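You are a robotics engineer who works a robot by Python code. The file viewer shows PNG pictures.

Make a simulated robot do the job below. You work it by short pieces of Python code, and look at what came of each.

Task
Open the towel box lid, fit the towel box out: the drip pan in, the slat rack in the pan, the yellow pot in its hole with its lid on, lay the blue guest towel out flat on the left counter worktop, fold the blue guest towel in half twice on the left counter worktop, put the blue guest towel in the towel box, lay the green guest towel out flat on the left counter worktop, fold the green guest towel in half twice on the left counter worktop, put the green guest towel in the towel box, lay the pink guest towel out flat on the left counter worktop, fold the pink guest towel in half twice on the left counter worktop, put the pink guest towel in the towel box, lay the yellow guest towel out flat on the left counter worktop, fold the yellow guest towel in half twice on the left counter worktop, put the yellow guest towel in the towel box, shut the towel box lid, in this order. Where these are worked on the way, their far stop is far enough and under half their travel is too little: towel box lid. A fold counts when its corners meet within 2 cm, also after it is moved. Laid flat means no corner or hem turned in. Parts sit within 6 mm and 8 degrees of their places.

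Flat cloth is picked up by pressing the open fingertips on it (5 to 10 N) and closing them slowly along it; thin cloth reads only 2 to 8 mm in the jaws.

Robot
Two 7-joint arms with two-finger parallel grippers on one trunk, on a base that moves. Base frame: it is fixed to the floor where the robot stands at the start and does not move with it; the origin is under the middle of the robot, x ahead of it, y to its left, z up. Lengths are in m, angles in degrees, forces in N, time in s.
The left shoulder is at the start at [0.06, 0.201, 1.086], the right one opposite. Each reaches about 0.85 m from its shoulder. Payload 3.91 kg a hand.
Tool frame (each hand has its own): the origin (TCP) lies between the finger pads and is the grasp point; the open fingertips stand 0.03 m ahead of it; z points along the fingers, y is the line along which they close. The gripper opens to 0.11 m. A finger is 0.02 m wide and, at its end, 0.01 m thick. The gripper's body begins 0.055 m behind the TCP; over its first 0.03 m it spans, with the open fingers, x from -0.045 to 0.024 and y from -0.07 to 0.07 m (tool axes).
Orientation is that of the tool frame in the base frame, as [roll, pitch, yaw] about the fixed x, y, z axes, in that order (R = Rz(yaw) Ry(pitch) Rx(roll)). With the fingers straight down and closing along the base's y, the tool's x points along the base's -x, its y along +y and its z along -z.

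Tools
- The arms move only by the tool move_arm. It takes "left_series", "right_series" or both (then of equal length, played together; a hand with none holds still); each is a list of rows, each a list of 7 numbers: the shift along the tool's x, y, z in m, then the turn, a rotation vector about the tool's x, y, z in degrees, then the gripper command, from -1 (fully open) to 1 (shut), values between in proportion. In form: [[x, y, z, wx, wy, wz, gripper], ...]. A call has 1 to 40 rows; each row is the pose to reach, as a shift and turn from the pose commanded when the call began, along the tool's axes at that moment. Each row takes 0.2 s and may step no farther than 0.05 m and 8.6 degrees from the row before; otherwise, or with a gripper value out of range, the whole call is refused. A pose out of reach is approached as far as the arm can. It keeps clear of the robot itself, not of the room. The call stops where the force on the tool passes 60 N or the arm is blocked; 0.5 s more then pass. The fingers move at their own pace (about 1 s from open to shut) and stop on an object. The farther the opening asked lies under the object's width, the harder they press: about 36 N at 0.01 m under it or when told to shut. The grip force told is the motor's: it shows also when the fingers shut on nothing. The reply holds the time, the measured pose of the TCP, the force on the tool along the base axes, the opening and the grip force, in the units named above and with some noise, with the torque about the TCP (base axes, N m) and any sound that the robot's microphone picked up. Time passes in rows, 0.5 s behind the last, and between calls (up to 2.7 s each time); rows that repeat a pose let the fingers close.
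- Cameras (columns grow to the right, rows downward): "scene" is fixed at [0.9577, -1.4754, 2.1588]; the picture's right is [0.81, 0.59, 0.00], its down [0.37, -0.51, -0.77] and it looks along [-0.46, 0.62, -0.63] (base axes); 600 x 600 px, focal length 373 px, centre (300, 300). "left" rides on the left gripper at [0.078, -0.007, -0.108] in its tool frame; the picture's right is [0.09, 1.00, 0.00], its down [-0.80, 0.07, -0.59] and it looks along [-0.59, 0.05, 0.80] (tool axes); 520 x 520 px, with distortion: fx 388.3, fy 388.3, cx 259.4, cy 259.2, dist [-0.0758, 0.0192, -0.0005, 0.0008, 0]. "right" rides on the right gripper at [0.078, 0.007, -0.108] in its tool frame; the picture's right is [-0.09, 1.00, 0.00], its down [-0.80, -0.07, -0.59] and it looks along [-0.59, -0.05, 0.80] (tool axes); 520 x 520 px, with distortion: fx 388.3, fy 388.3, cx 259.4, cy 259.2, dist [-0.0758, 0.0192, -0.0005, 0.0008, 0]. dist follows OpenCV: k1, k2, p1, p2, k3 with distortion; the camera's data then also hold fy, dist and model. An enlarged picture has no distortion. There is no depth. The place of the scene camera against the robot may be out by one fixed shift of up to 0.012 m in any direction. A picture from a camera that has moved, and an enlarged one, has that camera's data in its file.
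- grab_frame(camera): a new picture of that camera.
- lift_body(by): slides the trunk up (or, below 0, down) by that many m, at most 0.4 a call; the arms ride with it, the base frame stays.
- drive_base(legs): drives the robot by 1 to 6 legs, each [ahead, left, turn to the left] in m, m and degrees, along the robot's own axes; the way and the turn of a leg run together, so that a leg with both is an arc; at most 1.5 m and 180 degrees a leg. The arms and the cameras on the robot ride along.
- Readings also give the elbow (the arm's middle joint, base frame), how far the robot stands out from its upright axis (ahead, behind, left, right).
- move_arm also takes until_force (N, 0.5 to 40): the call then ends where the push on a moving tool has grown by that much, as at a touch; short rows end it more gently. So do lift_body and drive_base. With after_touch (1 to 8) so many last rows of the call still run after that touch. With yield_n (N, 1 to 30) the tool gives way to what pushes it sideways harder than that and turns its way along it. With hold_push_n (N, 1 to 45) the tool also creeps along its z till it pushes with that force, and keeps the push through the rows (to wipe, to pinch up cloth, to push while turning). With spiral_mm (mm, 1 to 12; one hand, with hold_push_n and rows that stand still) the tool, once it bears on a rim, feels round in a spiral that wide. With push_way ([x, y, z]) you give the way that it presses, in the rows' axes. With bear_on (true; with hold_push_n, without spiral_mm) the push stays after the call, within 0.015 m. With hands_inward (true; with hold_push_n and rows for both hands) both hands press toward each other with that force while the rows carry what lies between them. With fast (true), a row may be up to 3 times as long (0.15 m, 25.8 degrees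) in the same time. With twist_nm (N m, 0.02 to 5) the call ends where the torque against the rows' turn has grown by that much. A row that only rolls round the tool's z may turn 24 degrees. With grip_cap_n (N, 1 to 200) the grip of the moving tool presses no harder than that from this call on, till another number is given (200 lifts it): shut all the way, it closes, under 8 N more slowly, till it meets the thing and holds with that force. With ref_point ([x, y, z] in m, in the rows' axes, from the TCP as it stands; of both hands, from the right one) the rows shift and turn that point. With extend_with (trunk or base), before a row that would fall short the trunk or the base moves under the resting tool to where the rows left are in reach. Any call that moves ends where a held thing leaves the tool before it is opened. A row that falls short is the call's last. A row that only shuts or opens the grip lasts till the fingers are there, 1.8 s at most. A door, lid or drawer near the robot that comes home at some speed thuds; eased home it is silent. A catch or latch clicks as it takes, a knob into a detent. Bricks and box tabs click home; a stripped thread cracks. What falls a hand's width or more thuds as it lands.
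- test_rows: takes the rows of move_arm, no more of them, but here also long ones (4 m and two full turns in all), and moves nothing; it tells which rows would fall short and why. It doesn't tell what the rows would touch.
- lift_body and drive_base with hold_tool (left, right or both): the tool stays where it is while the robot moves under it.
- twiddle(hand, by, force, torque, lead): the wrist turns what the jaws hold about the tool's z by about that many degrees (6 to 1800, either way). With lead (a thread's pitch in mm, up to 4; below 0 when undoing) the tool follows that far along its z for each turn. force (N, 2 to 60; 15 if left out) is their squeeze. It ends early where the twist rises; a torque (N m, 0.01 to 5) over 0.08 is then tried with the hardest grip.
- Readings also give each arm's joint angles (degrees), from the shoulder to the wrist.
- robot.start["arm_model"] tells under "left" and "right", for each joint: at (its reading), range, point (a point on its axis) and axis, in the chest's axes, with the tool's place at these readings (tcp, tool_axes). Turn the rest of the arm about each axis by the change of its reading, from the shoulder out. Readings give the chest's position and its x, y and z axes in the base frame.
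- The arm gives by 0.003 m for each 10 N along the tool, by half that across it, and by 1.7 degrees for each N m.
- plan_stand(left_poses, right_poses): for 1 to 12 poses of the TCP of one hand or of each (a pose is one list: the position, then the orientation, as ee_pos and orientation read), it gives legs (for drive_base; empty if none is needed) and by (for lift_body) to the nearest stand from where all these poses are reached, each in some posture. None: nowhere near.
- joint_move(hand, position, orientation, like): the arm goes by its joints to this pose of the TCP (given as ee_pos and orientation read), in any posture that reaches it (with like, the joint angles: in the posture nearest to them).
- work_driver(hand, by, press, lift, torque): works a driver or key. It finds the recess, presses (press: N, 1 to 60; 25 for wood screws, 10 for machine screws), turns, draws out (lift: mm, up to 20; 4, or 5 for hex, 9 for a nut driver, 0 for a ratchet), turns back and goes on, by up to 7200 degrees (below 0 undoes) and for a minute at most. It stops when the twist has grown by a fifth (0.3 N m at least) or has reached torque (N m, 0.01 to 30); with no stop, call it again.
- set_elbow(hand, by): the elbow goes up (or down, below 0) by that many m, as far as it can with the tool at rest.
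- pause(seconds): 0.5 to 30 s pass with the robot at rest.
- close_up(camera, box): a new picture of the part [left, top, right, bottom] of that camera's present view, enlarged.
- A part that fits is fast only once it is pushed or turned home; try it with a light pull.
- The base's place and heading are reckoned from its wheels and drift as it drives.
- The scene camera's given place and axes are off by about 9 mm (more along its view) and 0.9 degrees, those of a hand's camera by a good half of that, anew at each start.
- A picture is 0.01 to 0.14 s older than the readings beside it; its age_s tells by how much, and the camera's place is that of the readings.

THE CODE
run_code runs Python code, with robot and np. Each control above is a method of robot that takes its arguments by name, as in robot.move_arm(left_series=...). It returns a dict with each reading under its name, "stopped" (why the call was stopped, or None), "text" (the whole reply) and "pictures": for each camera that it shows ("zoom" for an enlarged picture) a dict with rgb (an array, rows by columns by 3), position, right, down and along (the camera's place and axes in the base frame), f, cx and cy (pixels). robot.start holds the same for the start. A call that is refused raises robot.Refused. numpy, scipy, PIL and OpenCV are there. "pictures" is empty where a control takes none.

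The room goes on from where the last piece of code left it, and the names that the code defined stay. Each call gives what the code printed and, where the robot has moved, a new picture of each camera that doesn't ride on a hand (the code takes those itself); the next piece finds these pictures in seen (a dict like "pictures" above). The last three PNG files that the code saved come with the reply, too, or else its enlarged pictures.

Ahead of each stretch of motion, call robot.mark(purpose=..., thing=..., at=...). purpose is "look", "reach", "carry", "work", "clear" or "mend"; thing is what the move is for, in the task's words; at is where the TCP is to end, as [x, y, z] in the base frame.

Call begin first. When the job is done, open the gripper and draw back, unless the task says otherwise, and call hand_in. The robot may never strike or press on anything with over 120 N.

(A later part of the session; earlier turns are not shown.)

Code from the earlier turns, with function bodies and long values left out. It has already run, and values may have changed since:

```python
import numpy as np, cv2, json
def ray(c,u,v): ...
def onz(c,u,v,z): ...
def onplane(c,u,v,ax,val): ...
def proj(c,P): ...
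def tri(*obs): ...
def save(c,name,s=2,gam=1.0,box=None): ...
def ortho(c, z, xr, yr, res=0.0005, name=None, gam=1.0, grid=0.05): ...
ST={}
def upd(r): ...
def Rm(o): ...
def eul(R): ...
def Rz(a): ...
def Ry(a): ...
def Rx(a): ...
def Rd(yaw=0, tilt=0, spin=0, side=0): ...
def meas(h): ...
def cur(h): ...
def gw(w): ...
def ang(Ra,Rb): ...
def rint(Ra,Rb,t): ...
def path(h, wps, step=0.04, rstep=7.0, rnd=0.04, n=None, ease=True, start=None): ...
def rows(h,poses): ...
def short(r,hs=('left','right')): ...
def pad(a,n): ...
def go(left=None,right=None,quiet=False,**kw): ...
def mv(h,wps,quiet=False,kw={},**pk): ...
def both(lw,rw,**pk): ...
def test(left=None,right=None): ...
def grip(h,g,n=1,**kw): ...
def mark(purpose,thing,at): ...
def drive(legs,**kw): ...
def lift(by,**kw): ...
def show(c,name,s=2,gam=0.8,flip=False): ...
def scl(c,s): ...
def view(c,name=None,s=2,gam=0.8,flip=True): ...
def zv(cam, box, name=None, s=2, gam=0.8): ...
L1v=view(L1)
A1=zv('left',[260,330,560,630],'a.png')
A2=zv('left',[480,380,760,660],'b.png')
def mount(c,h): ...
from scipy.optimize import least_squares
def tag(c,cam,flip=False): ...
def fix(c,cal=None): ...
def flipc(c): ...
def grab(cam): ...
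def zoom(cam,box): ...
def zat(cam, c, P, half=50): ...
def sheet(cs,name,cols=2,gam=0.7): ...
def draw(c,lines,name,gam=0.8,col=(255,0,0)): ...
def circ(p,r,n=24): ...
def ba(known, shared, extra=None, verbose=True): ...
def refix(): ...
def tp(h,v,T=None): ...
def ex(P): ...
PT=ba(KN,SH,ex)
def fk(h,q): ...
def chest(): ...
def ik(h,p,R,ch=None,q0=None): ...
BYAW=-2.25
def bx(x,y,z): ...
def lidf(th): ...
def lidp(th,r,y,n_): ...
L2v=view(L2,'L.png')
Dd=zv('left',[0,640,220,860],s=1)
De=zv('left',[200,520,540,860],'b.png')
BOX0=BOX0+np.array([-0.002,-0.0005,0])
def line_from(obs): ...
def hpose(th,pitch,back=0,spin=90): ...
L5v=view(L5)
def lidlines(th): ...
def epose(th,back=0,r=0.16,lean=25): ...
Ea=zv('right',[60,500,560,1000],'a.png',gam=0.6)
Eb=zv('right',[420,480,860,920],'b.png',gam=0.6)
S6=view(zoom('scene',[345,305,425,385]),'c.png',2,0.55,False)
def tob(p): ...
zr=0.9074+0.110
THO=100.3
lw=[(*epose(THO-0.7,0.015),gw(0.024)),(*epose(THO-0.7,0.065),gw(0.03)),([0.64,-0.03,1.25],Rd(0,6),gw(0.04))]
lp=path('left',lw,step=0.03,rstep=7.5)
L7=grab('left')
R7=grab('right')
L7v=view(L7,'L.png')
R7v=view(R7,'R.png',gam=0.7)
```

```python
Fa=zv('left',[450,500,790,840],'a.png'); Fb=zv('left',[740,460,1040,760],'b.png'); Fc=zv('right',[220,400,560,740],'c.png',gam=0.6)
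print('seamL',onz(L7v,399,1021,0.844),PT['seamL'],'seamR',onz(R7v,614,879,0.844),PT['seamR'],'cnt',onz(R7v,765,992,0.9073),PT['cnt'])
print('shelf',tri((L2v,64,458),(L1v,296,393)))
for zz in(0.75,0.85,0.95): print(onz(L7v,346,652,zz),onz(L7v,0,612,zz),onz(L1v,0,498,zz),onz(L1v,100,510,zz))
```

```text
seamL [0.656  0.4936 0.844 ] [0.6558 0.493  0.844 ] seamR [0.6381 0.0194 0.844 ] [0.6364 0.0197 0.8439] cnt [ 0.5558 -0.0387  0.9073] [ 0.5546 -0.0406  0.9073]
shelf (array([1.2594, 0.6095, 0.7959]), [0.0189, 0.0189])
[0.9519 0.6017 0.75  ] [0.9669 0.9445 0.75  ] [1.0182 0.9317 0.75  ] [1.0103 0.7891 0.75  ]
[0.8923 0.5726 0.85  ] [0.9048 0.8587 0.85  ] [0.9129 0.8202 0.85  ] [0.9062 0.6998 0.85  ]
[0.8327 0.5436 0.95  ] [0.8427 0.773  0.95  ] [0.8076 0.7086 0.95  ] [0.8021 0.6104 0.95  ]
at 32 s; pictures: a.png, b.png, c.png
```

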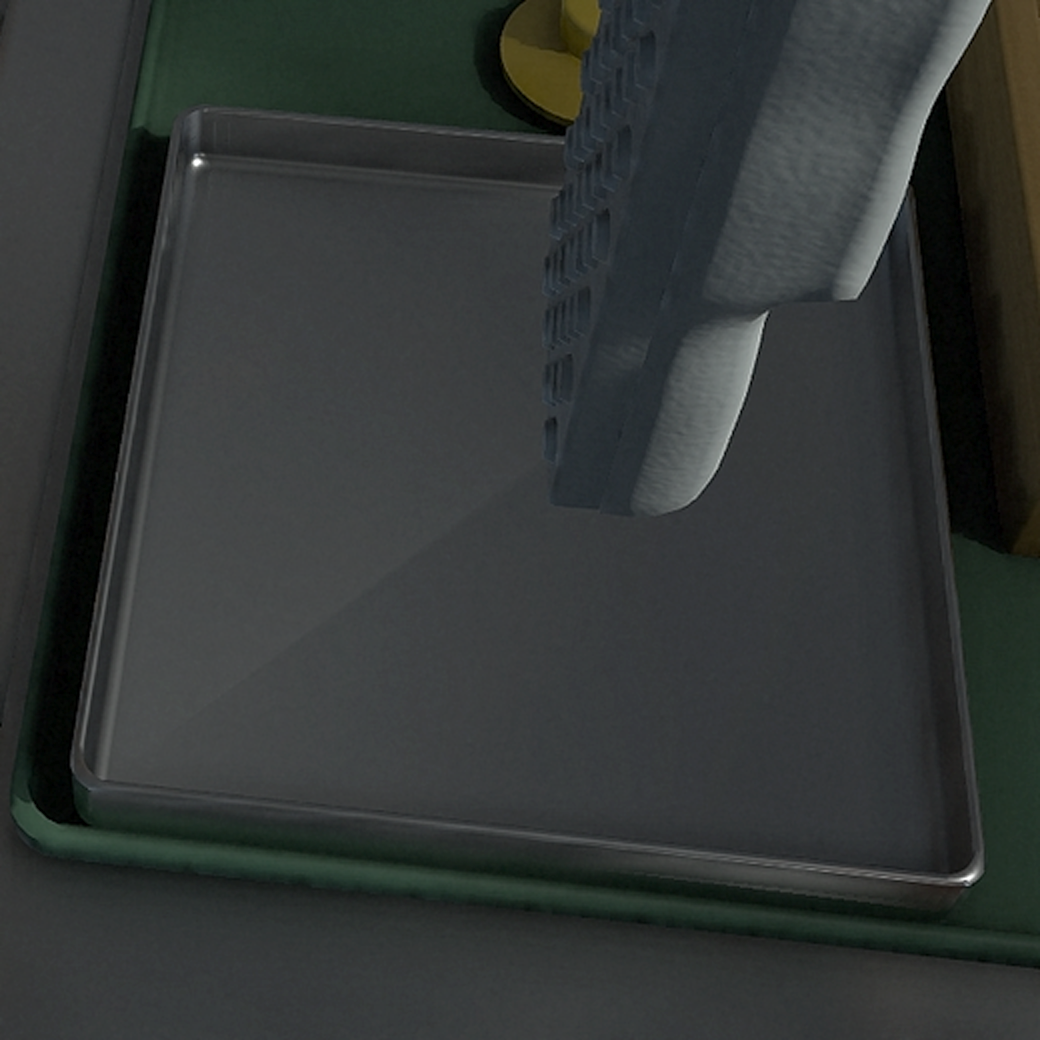

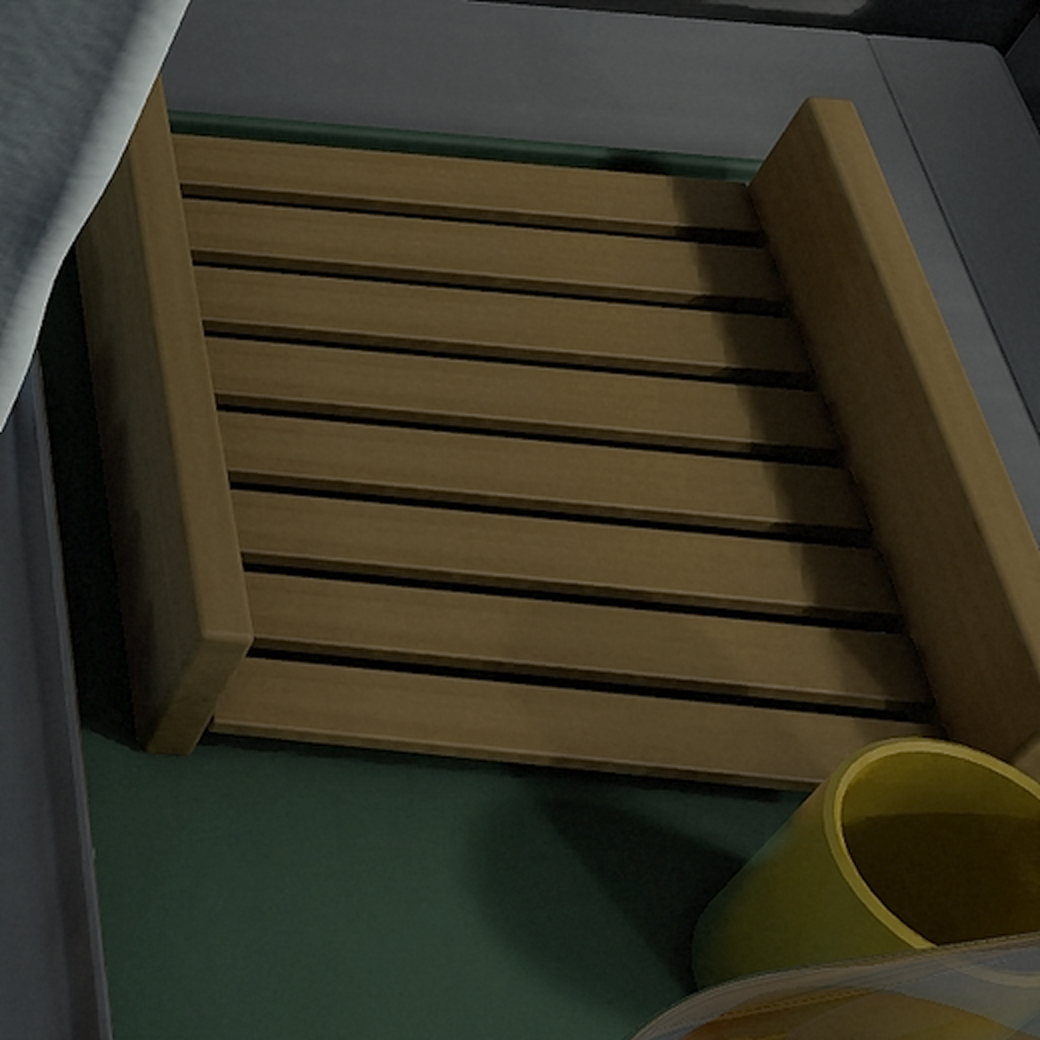

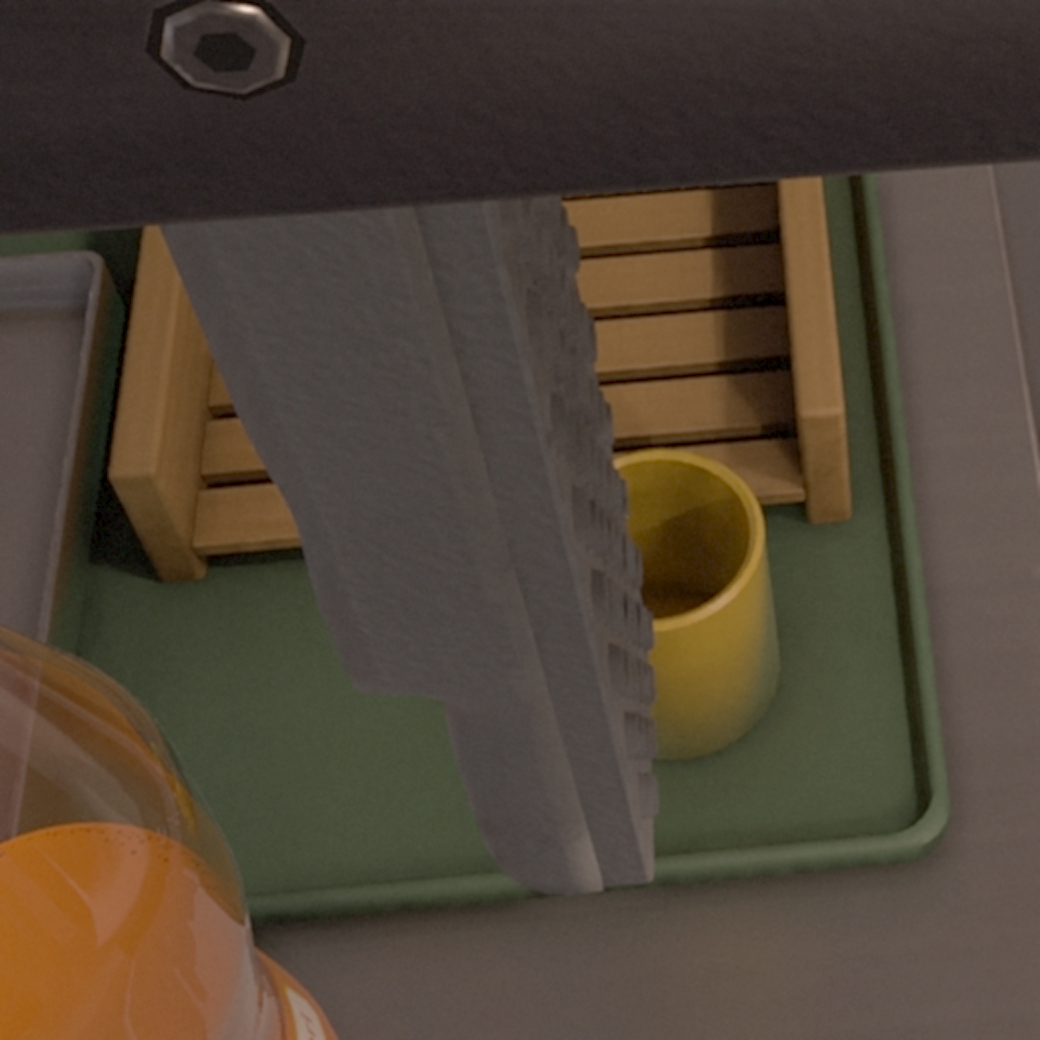

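```python
def fitrect(obs,x0,fixz=None):
    # obs: (cam,u,v,side) side in F,B,L,R ; params cx,cy,yaw,Lx,Ly,z
    def res(x):
        out=[]
        for c,u,v,s in obs:
            p=Rz(-x[2])@(onz(c,u,v,x[5])-[x[0],x[1],0])
            out.append({'F':p[0]+x[3]/2,'B':p[0]-x[3]/2,'L':p[1]-x[4]/2,'R':p[1]+x[4]/2}[s]*1000)
        if fixz: out.append((x[5]-fixz)*1e4)
        return np.array(out)
    s=least_squares(res,x0,x_scale=[1e-3,1e-3,.3,1e-3,1e-3,1e-3]); print(s.x,s.fun.round(1)); return s.x
obs=[(Fa,72,750,'L'),(Fa,172,140,'L'),(Fa,120,440,'L'),(Fa,220,108,'B'),(Fa,550,137,'B'),(Fa,914,210,'R'),(Fa,982,850,'R'),(Fa,950,535,'R'),(Fa,130,790,'F'),(Fa,930,885,'F'),
 (A1,78,855,'L'),(A1,282,455,'L'),(A1,330,441,'B'),(A1,860,488,'B'),(A1,130,886,'F'),(A1,750,959,'F'),(Fc,60,252,'B'),(Fc,103,280,'R'),(Fc,50,635,'R')]
PAN=fitrect(obs,[0.9,0.366,-2,0.196,0.196,0.87])
print('FL top outer',tri((Fb,201,640),(Fc,109,478),(De,96,553)))
print('FL top inner',tri((Fb,253,643),(Fc,156,478),(De,139,559)))
print('FL foot outer',tri((Fb,146,752),(Fc,161,581),(De,137,661)))
print('FR top outer',tri((Fc,844,414),(De,826,632),(A2,890,578)))
print('FR top inner',tri((Fc,801,416),(De,779,628),(A2,845,578)))
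print('FR foot outer',tri((Fc,851,521),(De,829,739),(A2,858,713)))
print('BR top outer',tri((Fb,853,100),(De,923,116),(A2,853,175)))
print('BR top inner',tri((Fb,807,97),(De,886,113),(A2,817,173)))
print('slat',tri((Fc,194,549),(De,169,634)))
print('pan bottom',onplane(Fa,940,913,0,0.8015),onplane(Fa,130,832,0,0.807))
```

```text
[ 0.8982  0.3654 -2.3747  0.1963  0.1962  0.8731] [ 0.3 -0.3  0.7 -1.1 -0.7 -0.3  0.3 -0.3  0.8 -0.6  0.4 -1.1 -1.1  1.1  0.5 -0.7  1.8  0.3  0. ]
FL top outer (array([0.8894, 0.2478, 0.9   ]), [0.0006, 0.0012, 0.0007])
FL top inner (array([0.8893, 0.2368, 0.899 ]), [0.0001, 0.0005, 0.0005])
FL foot outer (array([0.8884, 0.2471, 0.8542]), [0.0003, 0.0013, 0.0011])
FR top outer (array([0.8829, 0.0644, 0.9008]), [0.0004, 0.0007, 0.0007])
FR top inner (array([0.8839, 0.0755, 0.8995]), [0.0005, 0.0004, 0.0001])
FR foot outer (array([0.8814, 0.0643, 0.8541]), [0.0005, 0.0005, 0.0])
BR top outer (array([1.06  , 0.0574, 0.9017]), [0.0001, 0.0002, 0.0002])
BR top inner (array([1.0604, 0.0683, 0.9014]), [0.0001, 0.0001, 0.0002])
slat (array([0.886 , 0.2341, 0.8713]), [0.0006, 0.0006])
pan bottom [0.8015 0.274  0.8455] [0.807  0.4546 0.845 ]
at 32 s; pictures: none, as the robot has not moved
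```

```python
print('tray rim',tri((Fc,932,825),(A2,936,985)),tri((Fa,24,825),(A1,55,928)))
PY=PAN[2]
pw=np.array([PAN[0],PAN[1],0])+Rz(PY)@np.array([0,0.0973,0])
RP=Rd(PY,0); pP=np.array([pw[0],pw[1],0.857+0.03])
RR=Rd(-2.25,18); tipR=np.array([0.9715+0.003,0.0664,0.900-0.0135]); pR=tipR-RR[:,2]*0.03
m=both([(pP+[-0.06,0,0.13],RP,gw(0.025)),(pP+[0,0,0.04],RP,gw(0.02))],[(pR+[-0.10,-0.01,0.14],RR,gw(0.035)),(pR-RR[:,2]*0.04,RR,gw(0.03))],rnd=0.08)
test(**m)
for h in m:
    q=None
    for p,R,g in m[h][::4]+[m[h][-1]]:
        q,e_,pts=ik(h,p,R,None,q); print(h,p,q.round(0),round(e_,1),'elbow',pts[3],'wrist',pts[5])
print(ST['left_elbow'],ST['right_elbow'])
```

```text
tray rim (array([0.7855, 0.0565, 0.8612]), [0.0002, 0.0002]) (array([0.8057, 0.477 , 0.8505]), [0.0016, 0.0016])
every row is in reach
left [0.6897 0.4307 1.2369] [-38.  11. -19.  80. -17.  91.  19.] 0.0 elbow [0.3805 0.5376 1.4112] wrist [0.6723 0.431  1.4412]
left [0.7604 0.4455 1.135 ] [-27.  24. -20.  81. -12.  77.  10.] 0.0 elbow [0.4508 0.5087 1.3969] wrist [0.751  0.4457 1.3398]
left [0.8289 0.4589 1.036 ] [-16.  40. -18.  72.  -9.  69.   4.] 0.0 elbow [0.5366 0.4908 1.3492] wrist [0.8276 0.4589 1.241 ]
left [0.8962 0.4626 0.9361] [ -8.  58. -16.  57.  -7.  66.   1.] 0.0 elbow [0.6113 0.4798 1.2672] wrist [0.8962 0.4626 1.1411]
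left [0.9023 0.4626 0.927 ] [ -8.  60. -16.  55.  -7.  66.   1.] 0.0 elbow [0.6171 0.4789 1.2578] wrist [0.9022 0.4626 1.132 ]
right [0.6201 0.0782 1.2467] [-31.   3.  -5.  88. -19.  96.  27.] 0.0 elbow [ 0.3273 -0.047   1.4056] wrist [0.6095 0.078  1.4514]
right [0.7362 0.068  1.1559] [-22.  17.  -8.  87. -21.  72.  20.] 0.0 elbow [ 0.404  -0.0176  1.4025] wrist [0.7003 0.0692 1.3578]
right [0.8493 0.0596 1.0649] [-14.  34.  -8.  79. -21.  54.  16.] 0.0 elbow [0.4999 0.0042 1.3639] wrist [0.7887 0.0619 1.2607]
right [0.9445 0.0662 0.9628] [ -8.  56.  -7.  58. -20.  50.  13.] 0.0 elbow [0.5949 0.0259 1.2743] wrist [0.8812 0.0687 1.1578]
right [0.9529 0.0672 0.9531] [ -7.  59.  -7.  55. -20.  51.  13.] 0.0 elbow [0.6025 0.0282 1.2631] wrist [0.8896 0.0697 1.148 ]
[0.372, 0.544, 1.411] [0.318, -0.053, 1.404]
at 32 s; pictures: scene
```

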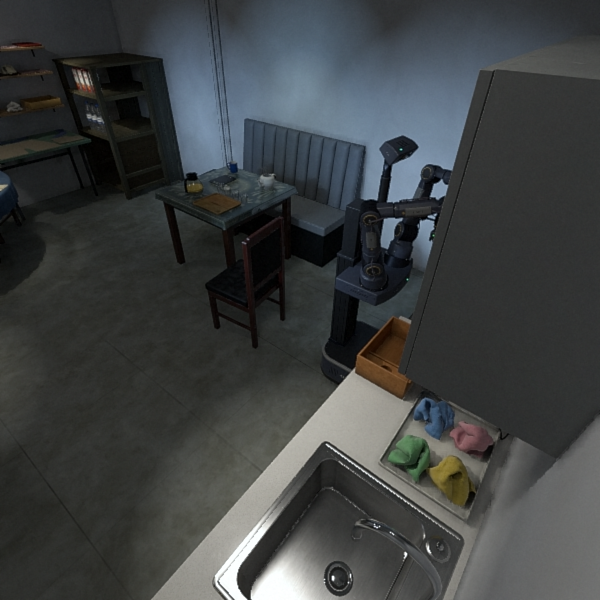

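```python
mark('reach','drip pan',pP)
go(**m)
L8=grab('left');R8=grab('right');L8v=view(L8);R8v=view(R8)
def rect(cx,cy,yaw,Lx,Ly,z): return [np.array([cx,cy,z])+Rz(yaw)@np.array([a*Lx/2,b*Ly/2,0]) for a,b in((-1,-1),(1,-1),(1,1),(-1,1),(-1,-1))]
draw(L8v,[rect(*PAN)],'L.png'); draw(R8v,[rect(0.9715,0.0664,-2.25,0.178,0.011,0.9)],'R.png',0.7)
```

```text
t=35.8 stop=None
 l p=[0.9023, 0.4627, 0.9269] o=[179.9, 0.2, 177.8] F=[-0.5, 0.0, -0.4] M=[0.0, -0.08, -0.01] w=0.0198 gf=0.0 q=[-8.4, 59.0, -17.6, 56.6, -5.6, 65.1, 0.7]
 r p=[0.9526, 0.0669, 0.953] o=[-180.0, 18.1, 177.6] F=[0.1, 0.0, -0.2] M=[0.0, 0.02, -0.01] w=0.0313 gf=0.1 q=[-8.3, 57.7, -8.7, 57.0, -17.9, 49.5, 12.2]
  >> left joints allow a turn about the tool's z of: [190.0, -190.0] | right joints allow a turn about the tool's z of: [190.0, -200.0]
at 36 s; pictures: scene, L.png, R.png
```

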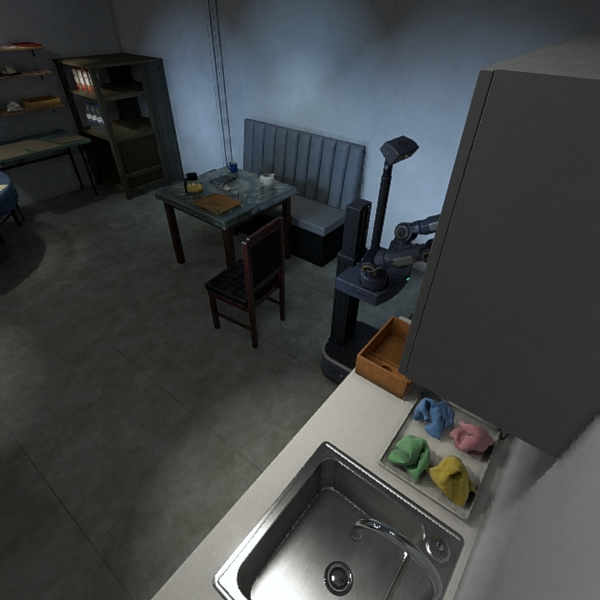

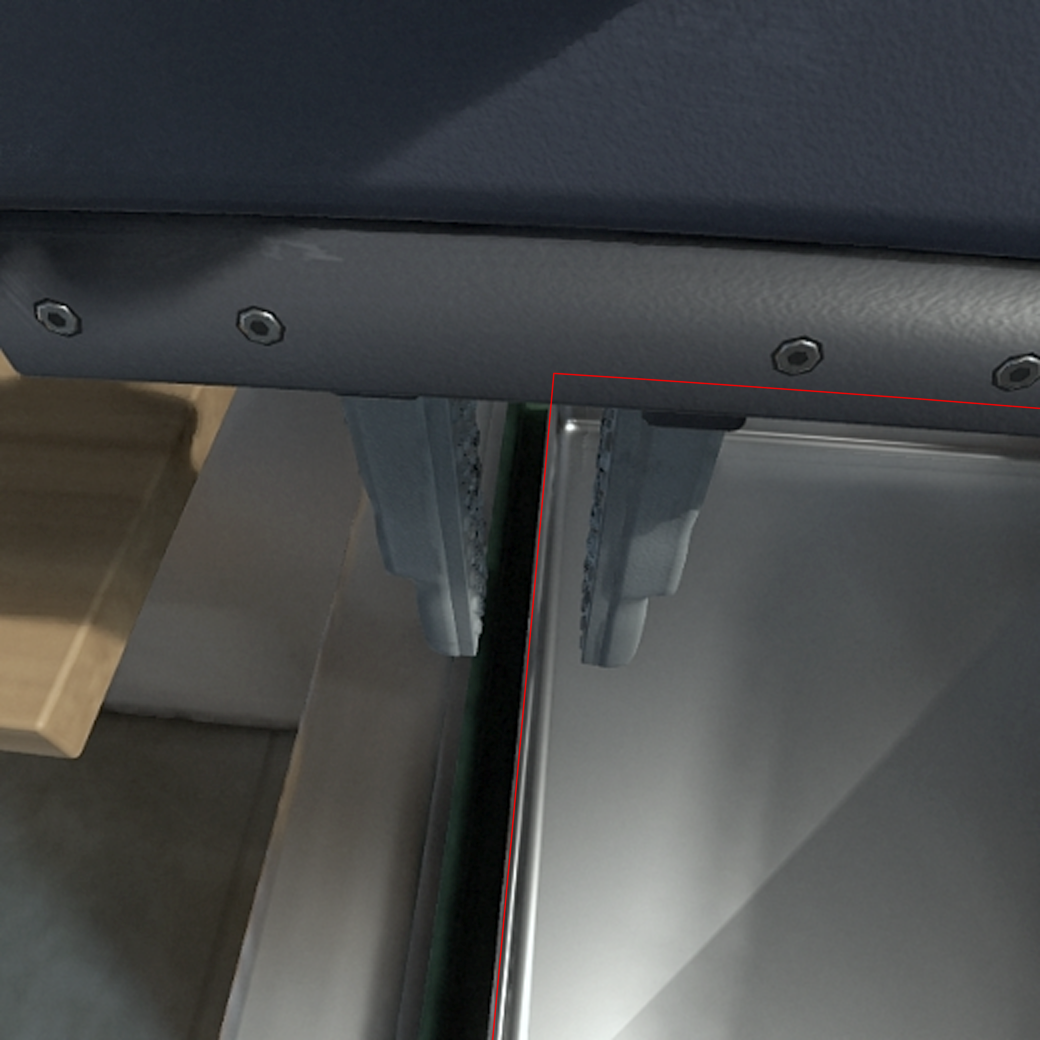

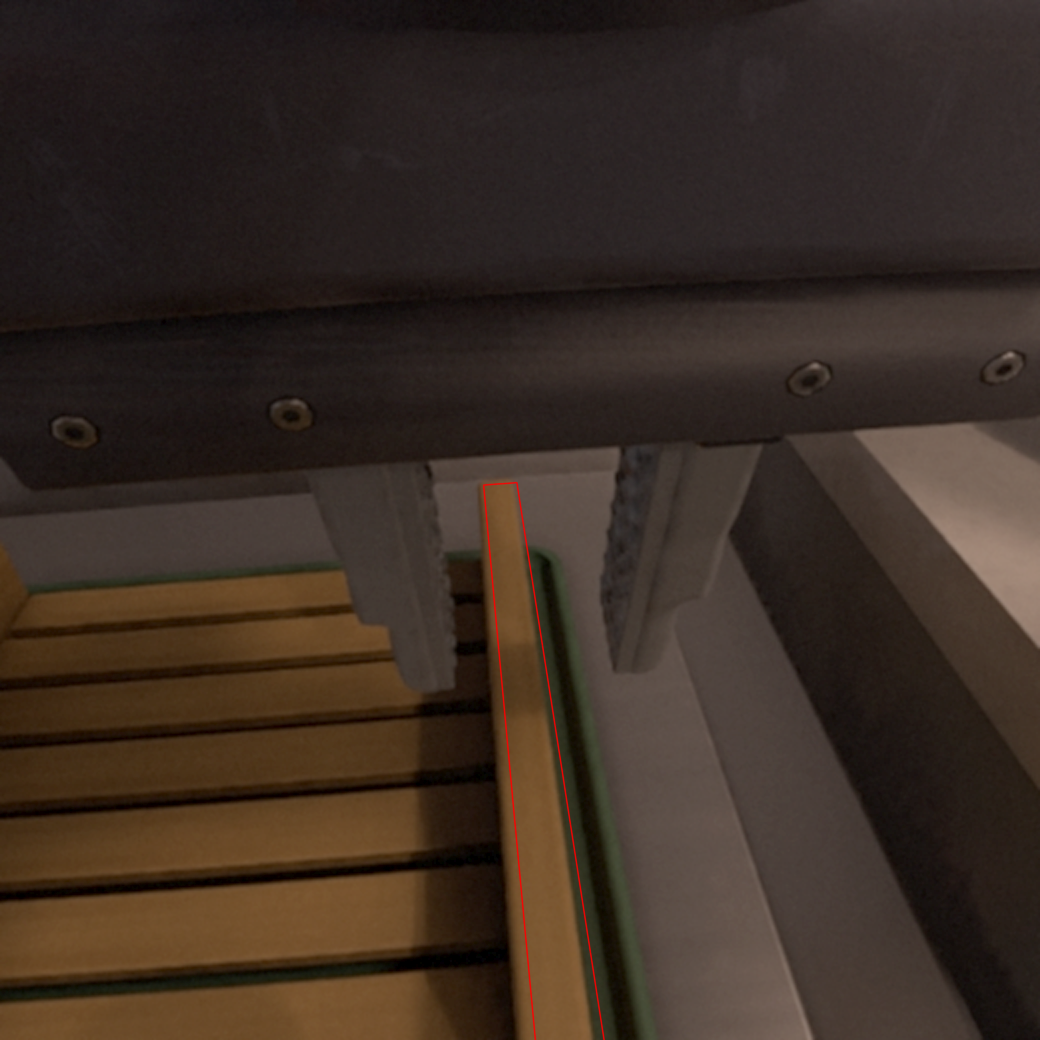

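```python
pR=pR+[0,0.0017,0]; pP=np.array([pw[0],pw[1],0.8585+0.03])
go(**both([(pP,RP,gw(0.013))],[(pR,RR,gw(0.022))],step=0.012),until_force=4)
pP=cur('left')[0].copy()
go(left=[(pP,RP,1.0)],right=[(cur('right')[0],RR,1.0)])
mark('carry','drip pan',[0.55,0.5,1.2])
go(**both([(pP+[0,0.003,0.05],RP)],[(pR+[0,0,0.07],RR)],step=0.018))
L9=grab('left');R9=grab('right');L9v=view(L9);R9v=view(R9)
d=meas('left')[0]-pP
draw(L9v,[rect(PAN[0]+d[0],PAN[1]+d[1],PAN[2],PAN[3],PAN[4],PAN[5]+d[2])],'L.png'); 
d=meas('right')[0]-pR
draw(R9v,[rect(0.9715+d[0],0.0681+d[1],-2.25,0.178,0.011,0.9+d[2])],'R.png',0.7)
```

```text
t=38.2 stop=stopped in row 5 (left hand): the force on the tool changed by as much as was asked; the commanded pose now lies on the row's line, as far along as the tool got
 l p=[0.9025, 0.463, 0.892] o=[179.9, 0.1, 177.7] F=[-0.2, -0.1, 0.4] M=[0.03, -0.07, 0.0] w=0.0137 gf=0.1 q=[-7.2, 62.1, -17.3, 57.1, -5.6, 61.4, 0.7]
 r p=[0.9646, 0.0687, 0.9163] o=[180.0, 17.9, 177.6] F=[0.2, 0.0, -0.3] M=[-0.01, 0.03, -0.01] w=0.0212 gf=0.0 q=[-6.9, 63.0, -8.6, 53.3, -17.6, 47.9, 11.9]
  >> left joints allow a turn about the tool's z of: [190.0, -190.0] | right joints allow a turn about the tool's z of: [180.0, -200.0] | stopped in row 5 (left hand): the force on the tool changed by as much as was asked; the commanded pose now lies on the row's line, as far along as the tool got
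t=39.0 stop=None
 l p=[0.9028, 0.4625, 0.8922] o=[179.9, 0.0, 177.6] F=[-0.5, 0.0, -0.2] M=[0.02, -0.06, -0.07] w=0.0025 gf=35.8 q=[-7.2, 62.1, -17.3, 56.9, -5.6, 61.6, 0.6]
 r p=[0.9651, 0.0682, 0.9165] o=[180.0, 17.9, 177.6] F=[0.6, -0.1, 0.2] M=[0.05, 0.05, 0.0] w=0.0115 gf=36.0 q=[-6.8, 63.0, -8.6, 53.1, -17.6, 48.0, 11.8]
  >> left joints allow a turn about the tool's z of: [190.0, -190.0] | right joints allow a turn about the tool's z of: [180.0, -200.0]
t=40.7 stop=None
 l p=[0.9022, 0.4655, 0.9417] o=[179.8, -0.2, 177.7] F=[-0.3, -0.2, -2.8] M=[0.27, -0.05, -0.01] w=0.0025 gf=36.4 q=[-8.6, 57.9, -17.5, 55.7, -6.0, 67.4, 0.5]
 r p=[0.9655, 0.0681, 0.9853] o=[-179.8, 18.1, 177.7] F=[0.0, 0.3, -2.2] M=[-0.19, 0.0, -0.02] w=0.0115 gf=36.3 q=[-8.9, 58.0, -8.3, 50.4, -17.2, 55.9, 10.9]
  >> left joints allow a turn about the tool's z of: [190.0, -190.0] | right joints allow a turn about the tool's z of: [180.0, -190.0]
at 41 s; pictures: scene, L.png, R.png
```

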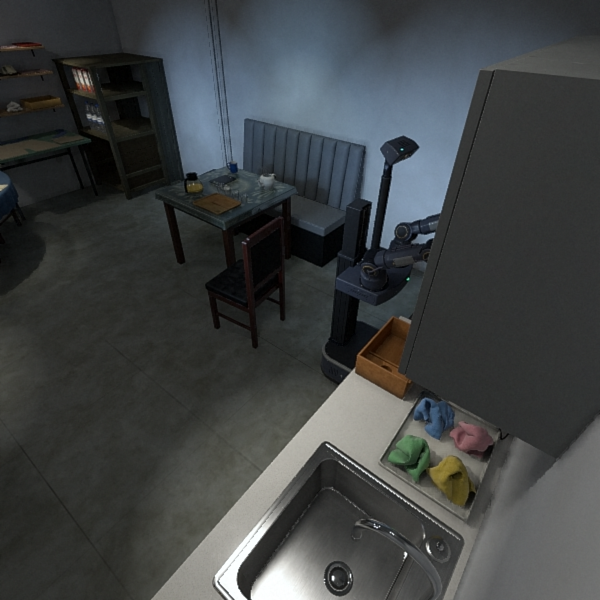

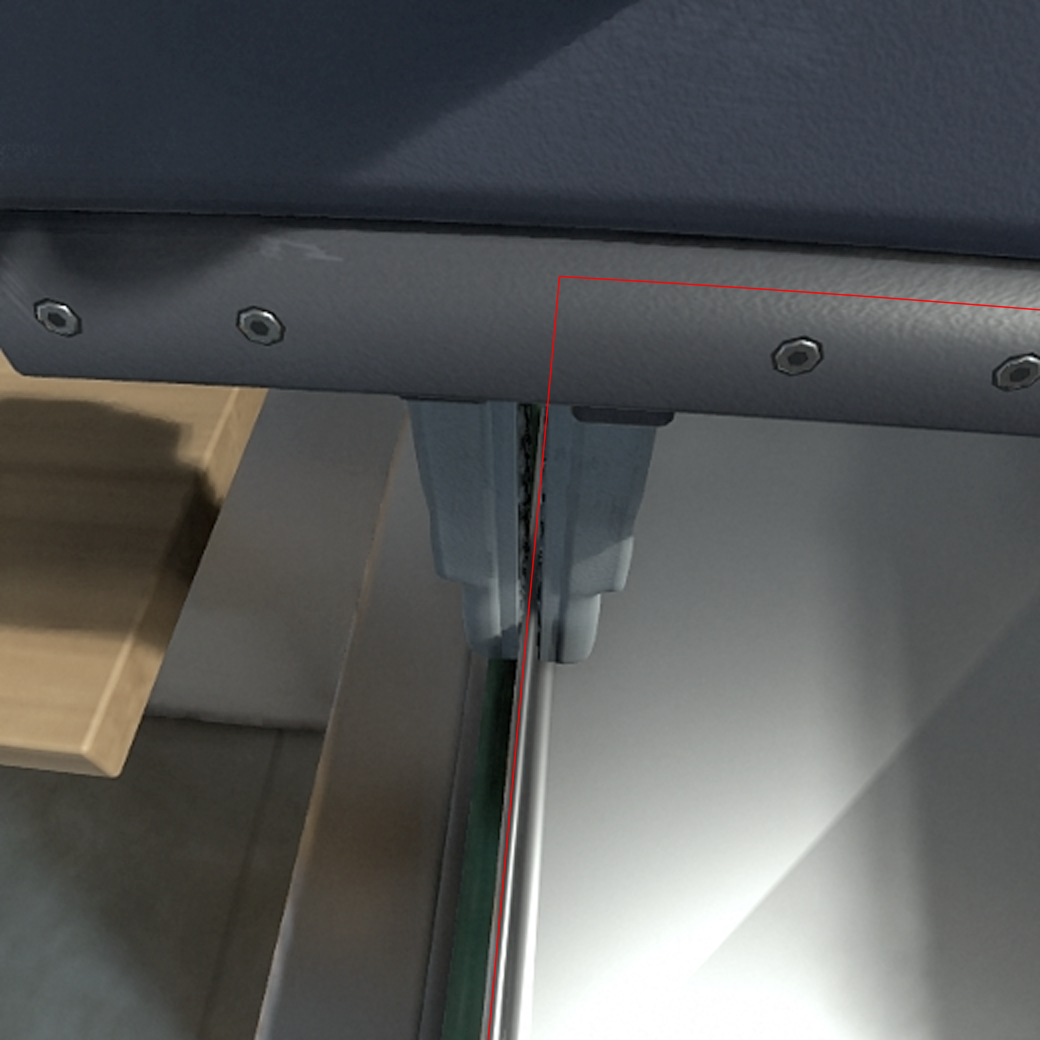

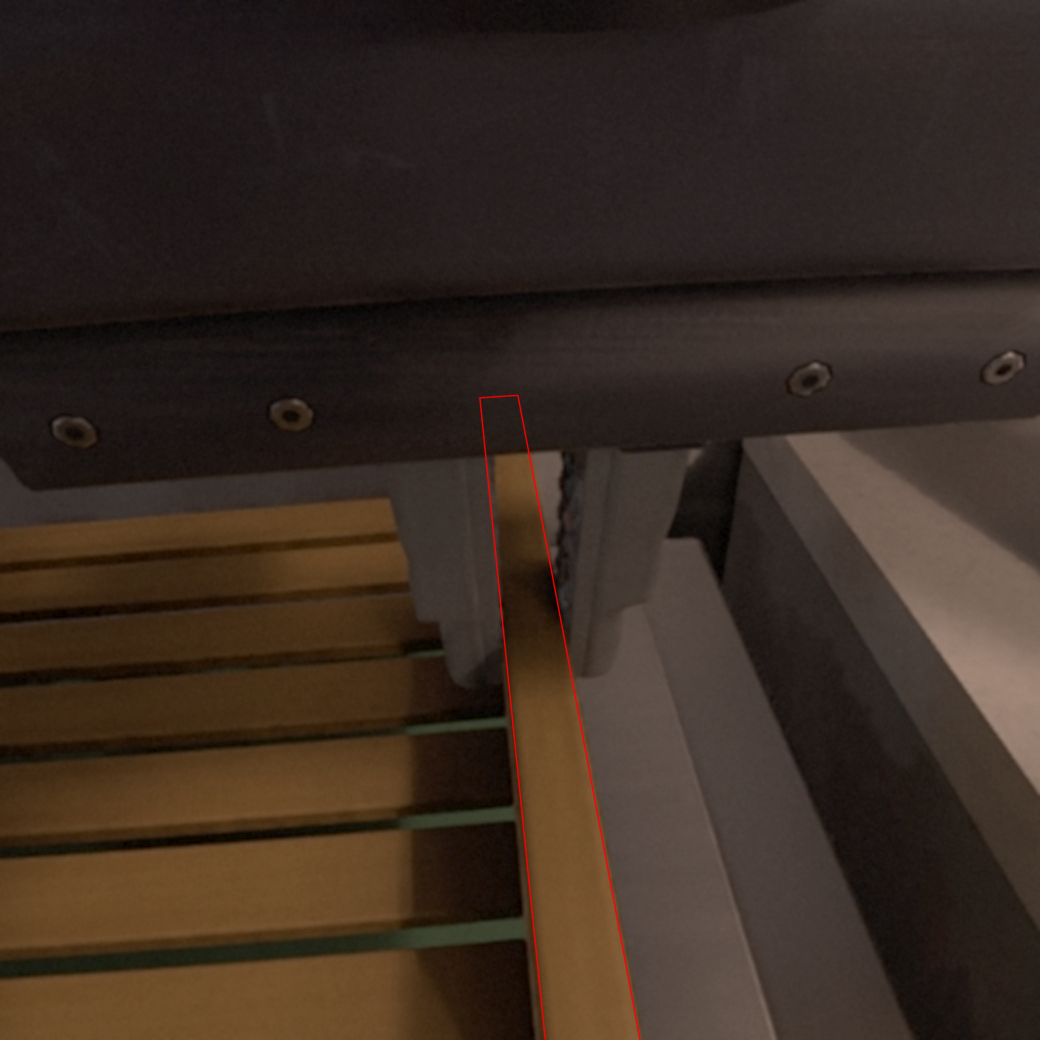

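```python
GP=(pP.copy(),RP.copy()); GRK=(np.array([0.9651,0.0682,0.9165]),RR.copy())
lw=[([0.86,0.50,1.07],RP),([0.74,0.50,1.21],Rd(PY,0,-15)),([0.69,0.44,1.22],Rd(PY,0,-100)),([0.63,0.27,1.22],Rd(PY,0,-180))]
rw=[([0.93,0.02,1.10],RR),([0.80,-0.015,1.21],RR),([0.63,-0.06,1.22],RR),([0.61,-0.21,1.19],RR)]
lp=path('left',lw,step=0.035,rstep=7.5,rnd=0.06); rp=path('right',rw,step=0.03,rnd=0.06)
print(len(lp),len(rp)); test(left=lp,right=rp)
ch=(np.array([0.25,-0.2,1.0854]),np.eye(3)); q=None
for p,R,g in lp[::5]+[lp[-1]]:
    q,e_,pts=ik('left',p,R,None,q); print(p,q.round(0),round(e_,1))
for p,R in((bx(0.111,0.10,0.2),Rd(PY,0,-180,-14)),(bx(0.111,0.11,0.09),Rd(PY,0,-180,-14))):
    q,e_,pts=ik('left',p,R,ch,q); print(p,R[:,2],q.round(0),round(e_,1),pts[3])
```

```text
33 23
every row is in reach
[0.8962 0.4711 0.961 ] [ -9.  56. -18.  56.  -6.  69.  -0.] 0.0
[0.8248 0.5    1.111 ] [-14.  35. -18.  65. -10.  81.  -5.] 0.0
[0.7369 0.489  1.2048] [-21.  18. -14.  73. -16.  92. -18.] 0.0
[0.713  0.4675 1.2154] [-21.  15.  -8.  77. -18.  93. -49.] 0.0
[0.6923 0.4354 1.2186] [-22.  13.  -2.  80. -18.  94. -79.] 0.0
[0.6638 0.3658 1.22  ] [ -26.   14.    6.   83.  -18.   94. -103.] 0.0
[0.6361 0.2873 1.22  ] [ -30.   19.   15.   82.  -19.   94. -126.] 0.0
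[0.63 0.27 1.22] [ -31.   21.   17.   81.  -19.   94. -132.] 0.0
[ 0.6631 -0.402   1.1074] [-0.01   -0.2417 -0.9703] [ -40.   51.   18.   65.  -18.   72. -124.] 0.0 [ 0.5105 -0.084   1.3424]
[ 0.6635 -0.392   0.9974] [-0.01   -0.2417 -0.9703] [ -36.   56.   16.   77.  -21.   55. -124.] 0.0 [ 0.5341 -0.0882  1.3203]
at 41 s; pictures: scene
```

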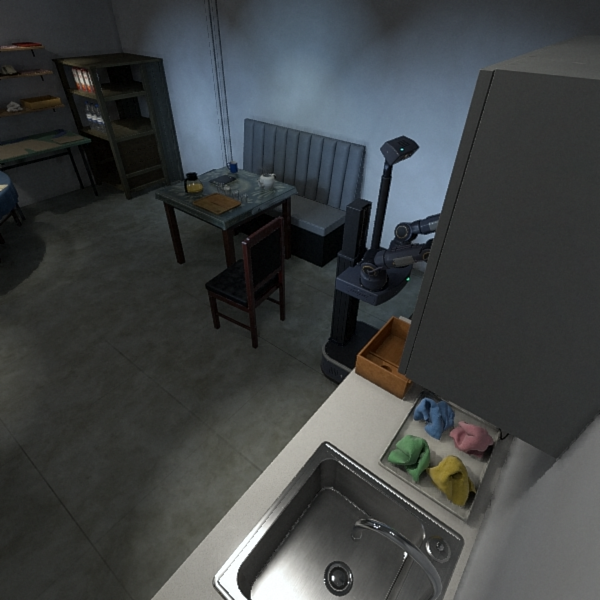

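```python
mark('carry','drip pan',[0.63,0.27,1.22])
r=go(left=lp,right=rp)
L10=grab('left');R10=grab('right');L10v=view(L10,'L.png');R10v=view(R10,'R.png',gam=0.7)
S10=view(zoom('scene',[340,200,450,310]),'a.png',2,0.55,False)
```

```text
t=48.4 stop=None
 l p=[0.6307, 0.2707, 1.2207] o=[179.8, 0.0, -2.3] F=[-0.2, -0.1, -2.8] M=[-0.21, -0.02, -0.01] w=0.0025 gf=36.2 q=[-32.1, 20.5, 15.6, 81.3, -18.7, 93.8, -132.2]
 r p=[0.6107, -0.2113, 1.1891] o=[-179.9, 17.9, 177.7] F=[0.5, 0.0, -1.7] M=[-0.14, 0.08, -0.01] w=0.0115 gf=35.9 q=[-2.8, -6.9, -30.0, 89.3, -12.7, 71.3, -28.7]
  >> left joints allow a turn about the tool's z of: [40.0, -320.0] | right joints allow a turn about the tool's z of: [200.0, -180.0]
at 48 s; pictures: scene, L.png, R.png, a.png
```

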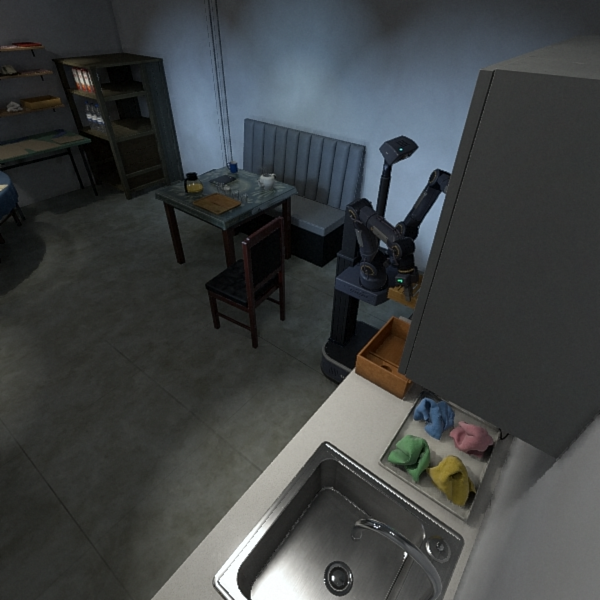

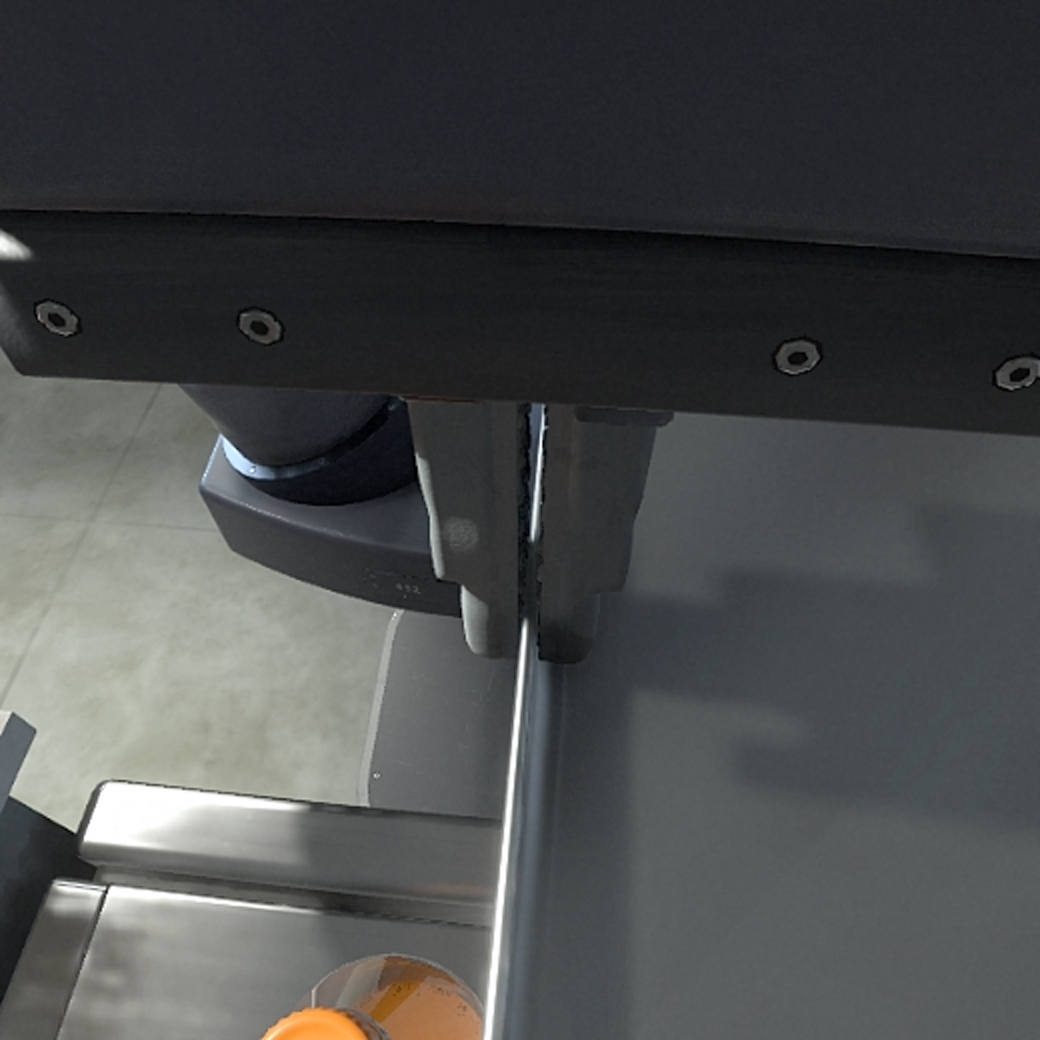

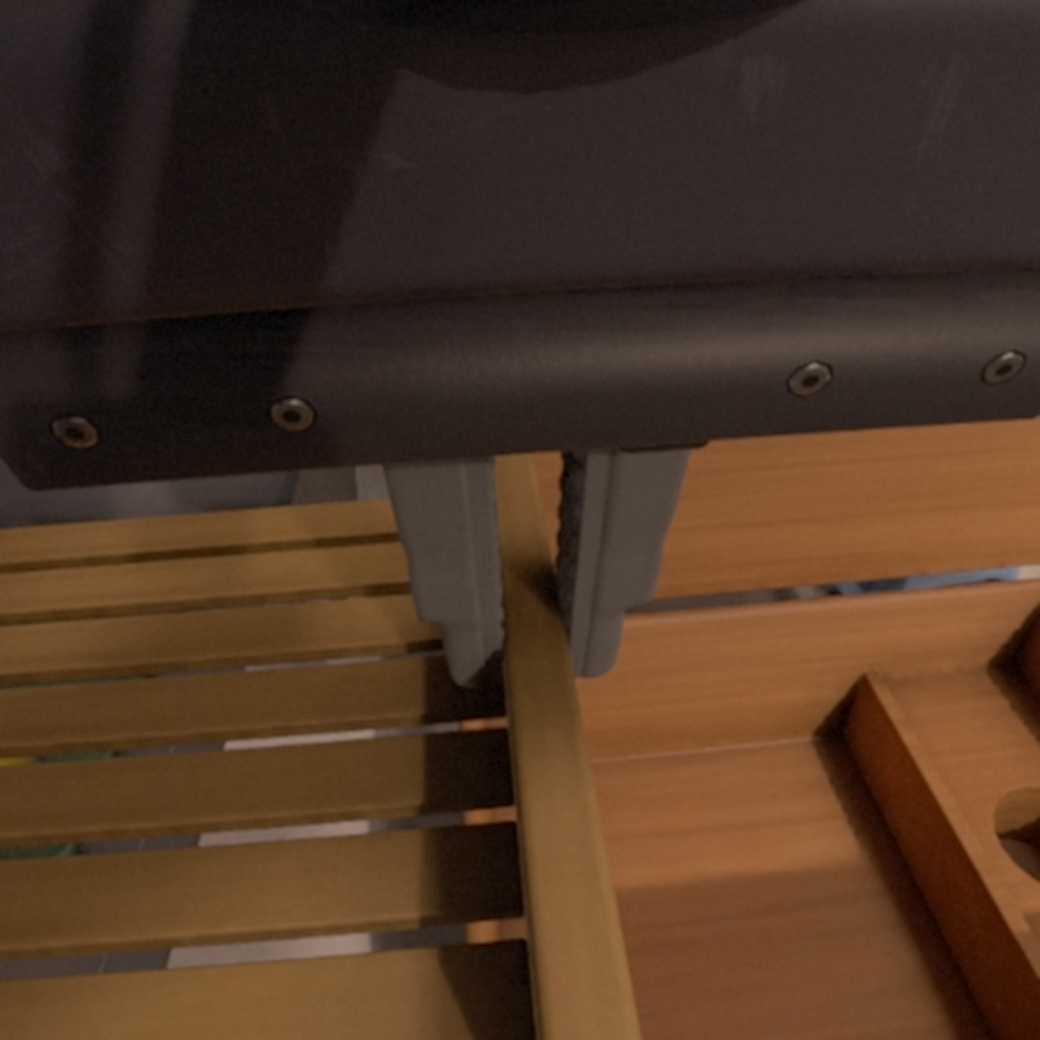

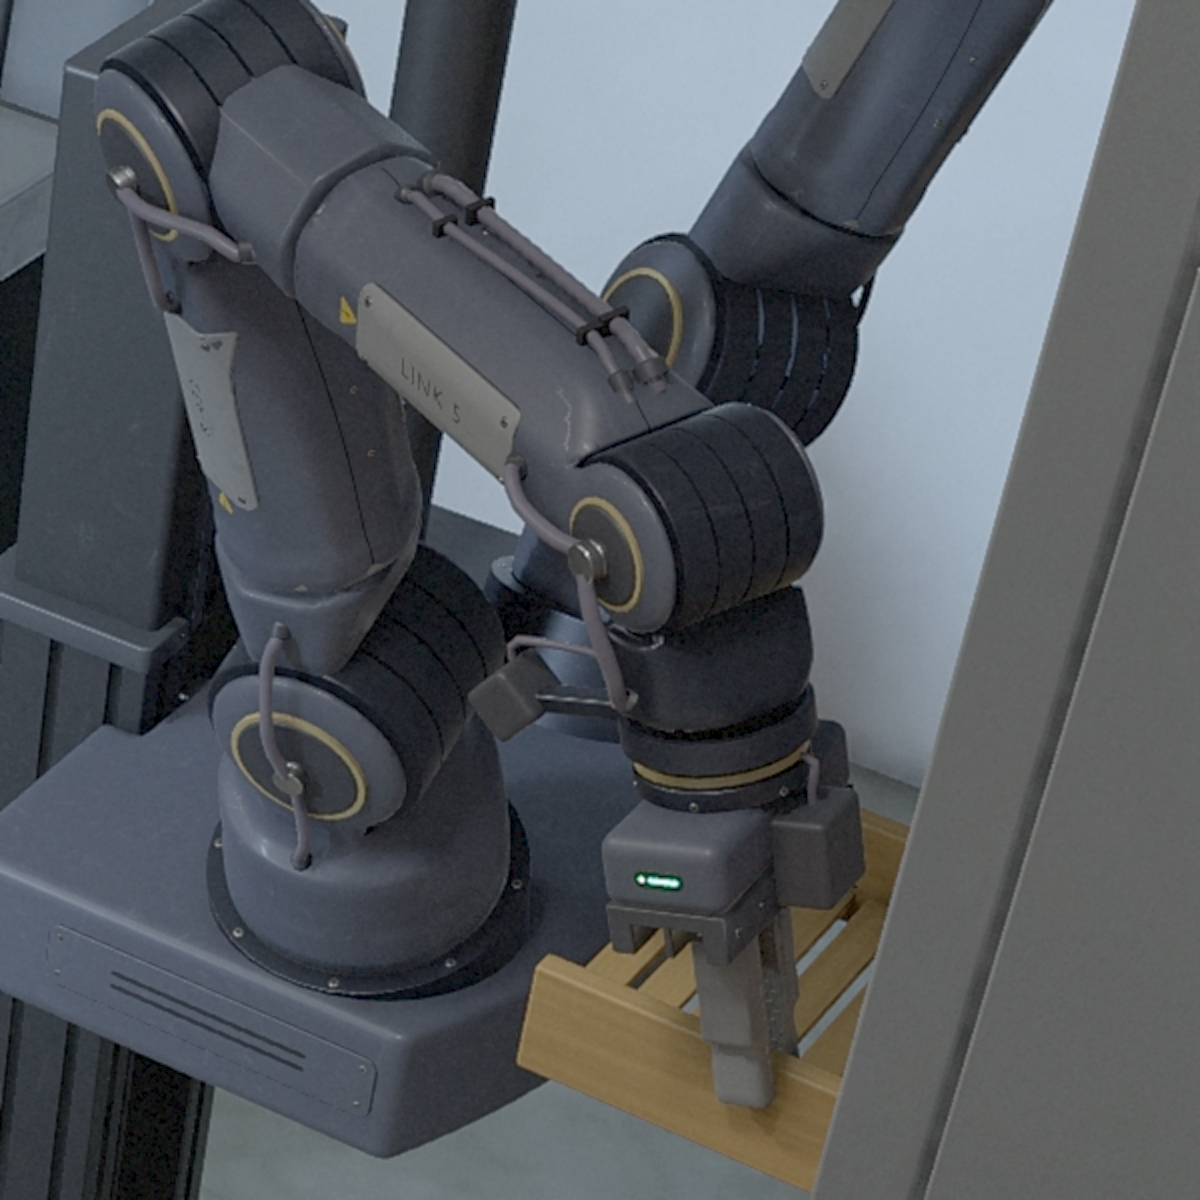

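```python
mark('carry','drip pan',[0.61,-0.20,1.22])
r=drive([[-0.01,-0.47,0]])
L11=grab('left');R11=grab('right');L11v=view(L11);R11v=view(R11,'R.png',gam=0.7)
def boxlines():
    return [[bx(x,y,0.110) for x,y in((0.0015,0.001),(0.2205,0.001),(0.2205,0.3092),(0.0015,0.3092),(0.0015,0.001))],
            [bx(x,y,0.110) for x,y in((0.0098,0.009),(0.2125,0.009),(0.2125,0.301),(0.0098,0.301),(0.0098,0.009))],
            [bx(x,y,0.060) for x,y in((0.0098,0.0985),(0.2125,0.0985),(0.2125,0.0912),(0.0098,0.0912),(0.0098,0.0985))],
            circ(bx(0.111,0.05,0.053),0.0275),[bx(x,y,0.008) for x,y in((0.0098,0.0985),(0.2125,0.0985),(0.2125,0.301),(0.0098,0.301),(0.0098,0.0985))]]
draw(L11v,boxlines(),'L.png')
def held(h,G,pts):
    p,R=meas(h); return [p+R@(G[1].T@(np.array(q)-G[0])) for q in pts]
S11=view(zoom('scene',[340,250,440,350]),None,2,0.55,False)
draw(S11,[held('left',GP,rect(*PAN)),held('left',GP,rect(*PAN[:5],0.849))],'a.png',0.55)
```

```text
t=51.0 stop=None
 l p=[0.6096, -0.1992, 1.2206] o=[179.9, 0.0, -2.4] F=[-0.3, -0.6, -2.6] M=[-0.18, -0.03, -0.01] w=0.0025 gf=36.3 q=[-32.0, 20.3, 15.5, 81.4, -18.7, 93.8, -132.4]
 r p=[0.5886, -0.6812, 1.1888] o=[-180.0, 17.9, 177.6] F=[0.4, -0.5, -2.0] M=[-0.1, 0.06, 0.0] w=0.0115 gf=36.1 q=[-2.9, -7.0, -29.7, 89.4, -13.0, 71.3, -28.3]
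[0.2397, -0.2001, -1.4] [0.47, 0.29, 0.32, 0.52] [0.2429, -0.207, 1.0855]
at 51 s; pictures: scene, R.png, L.png, a.png
```

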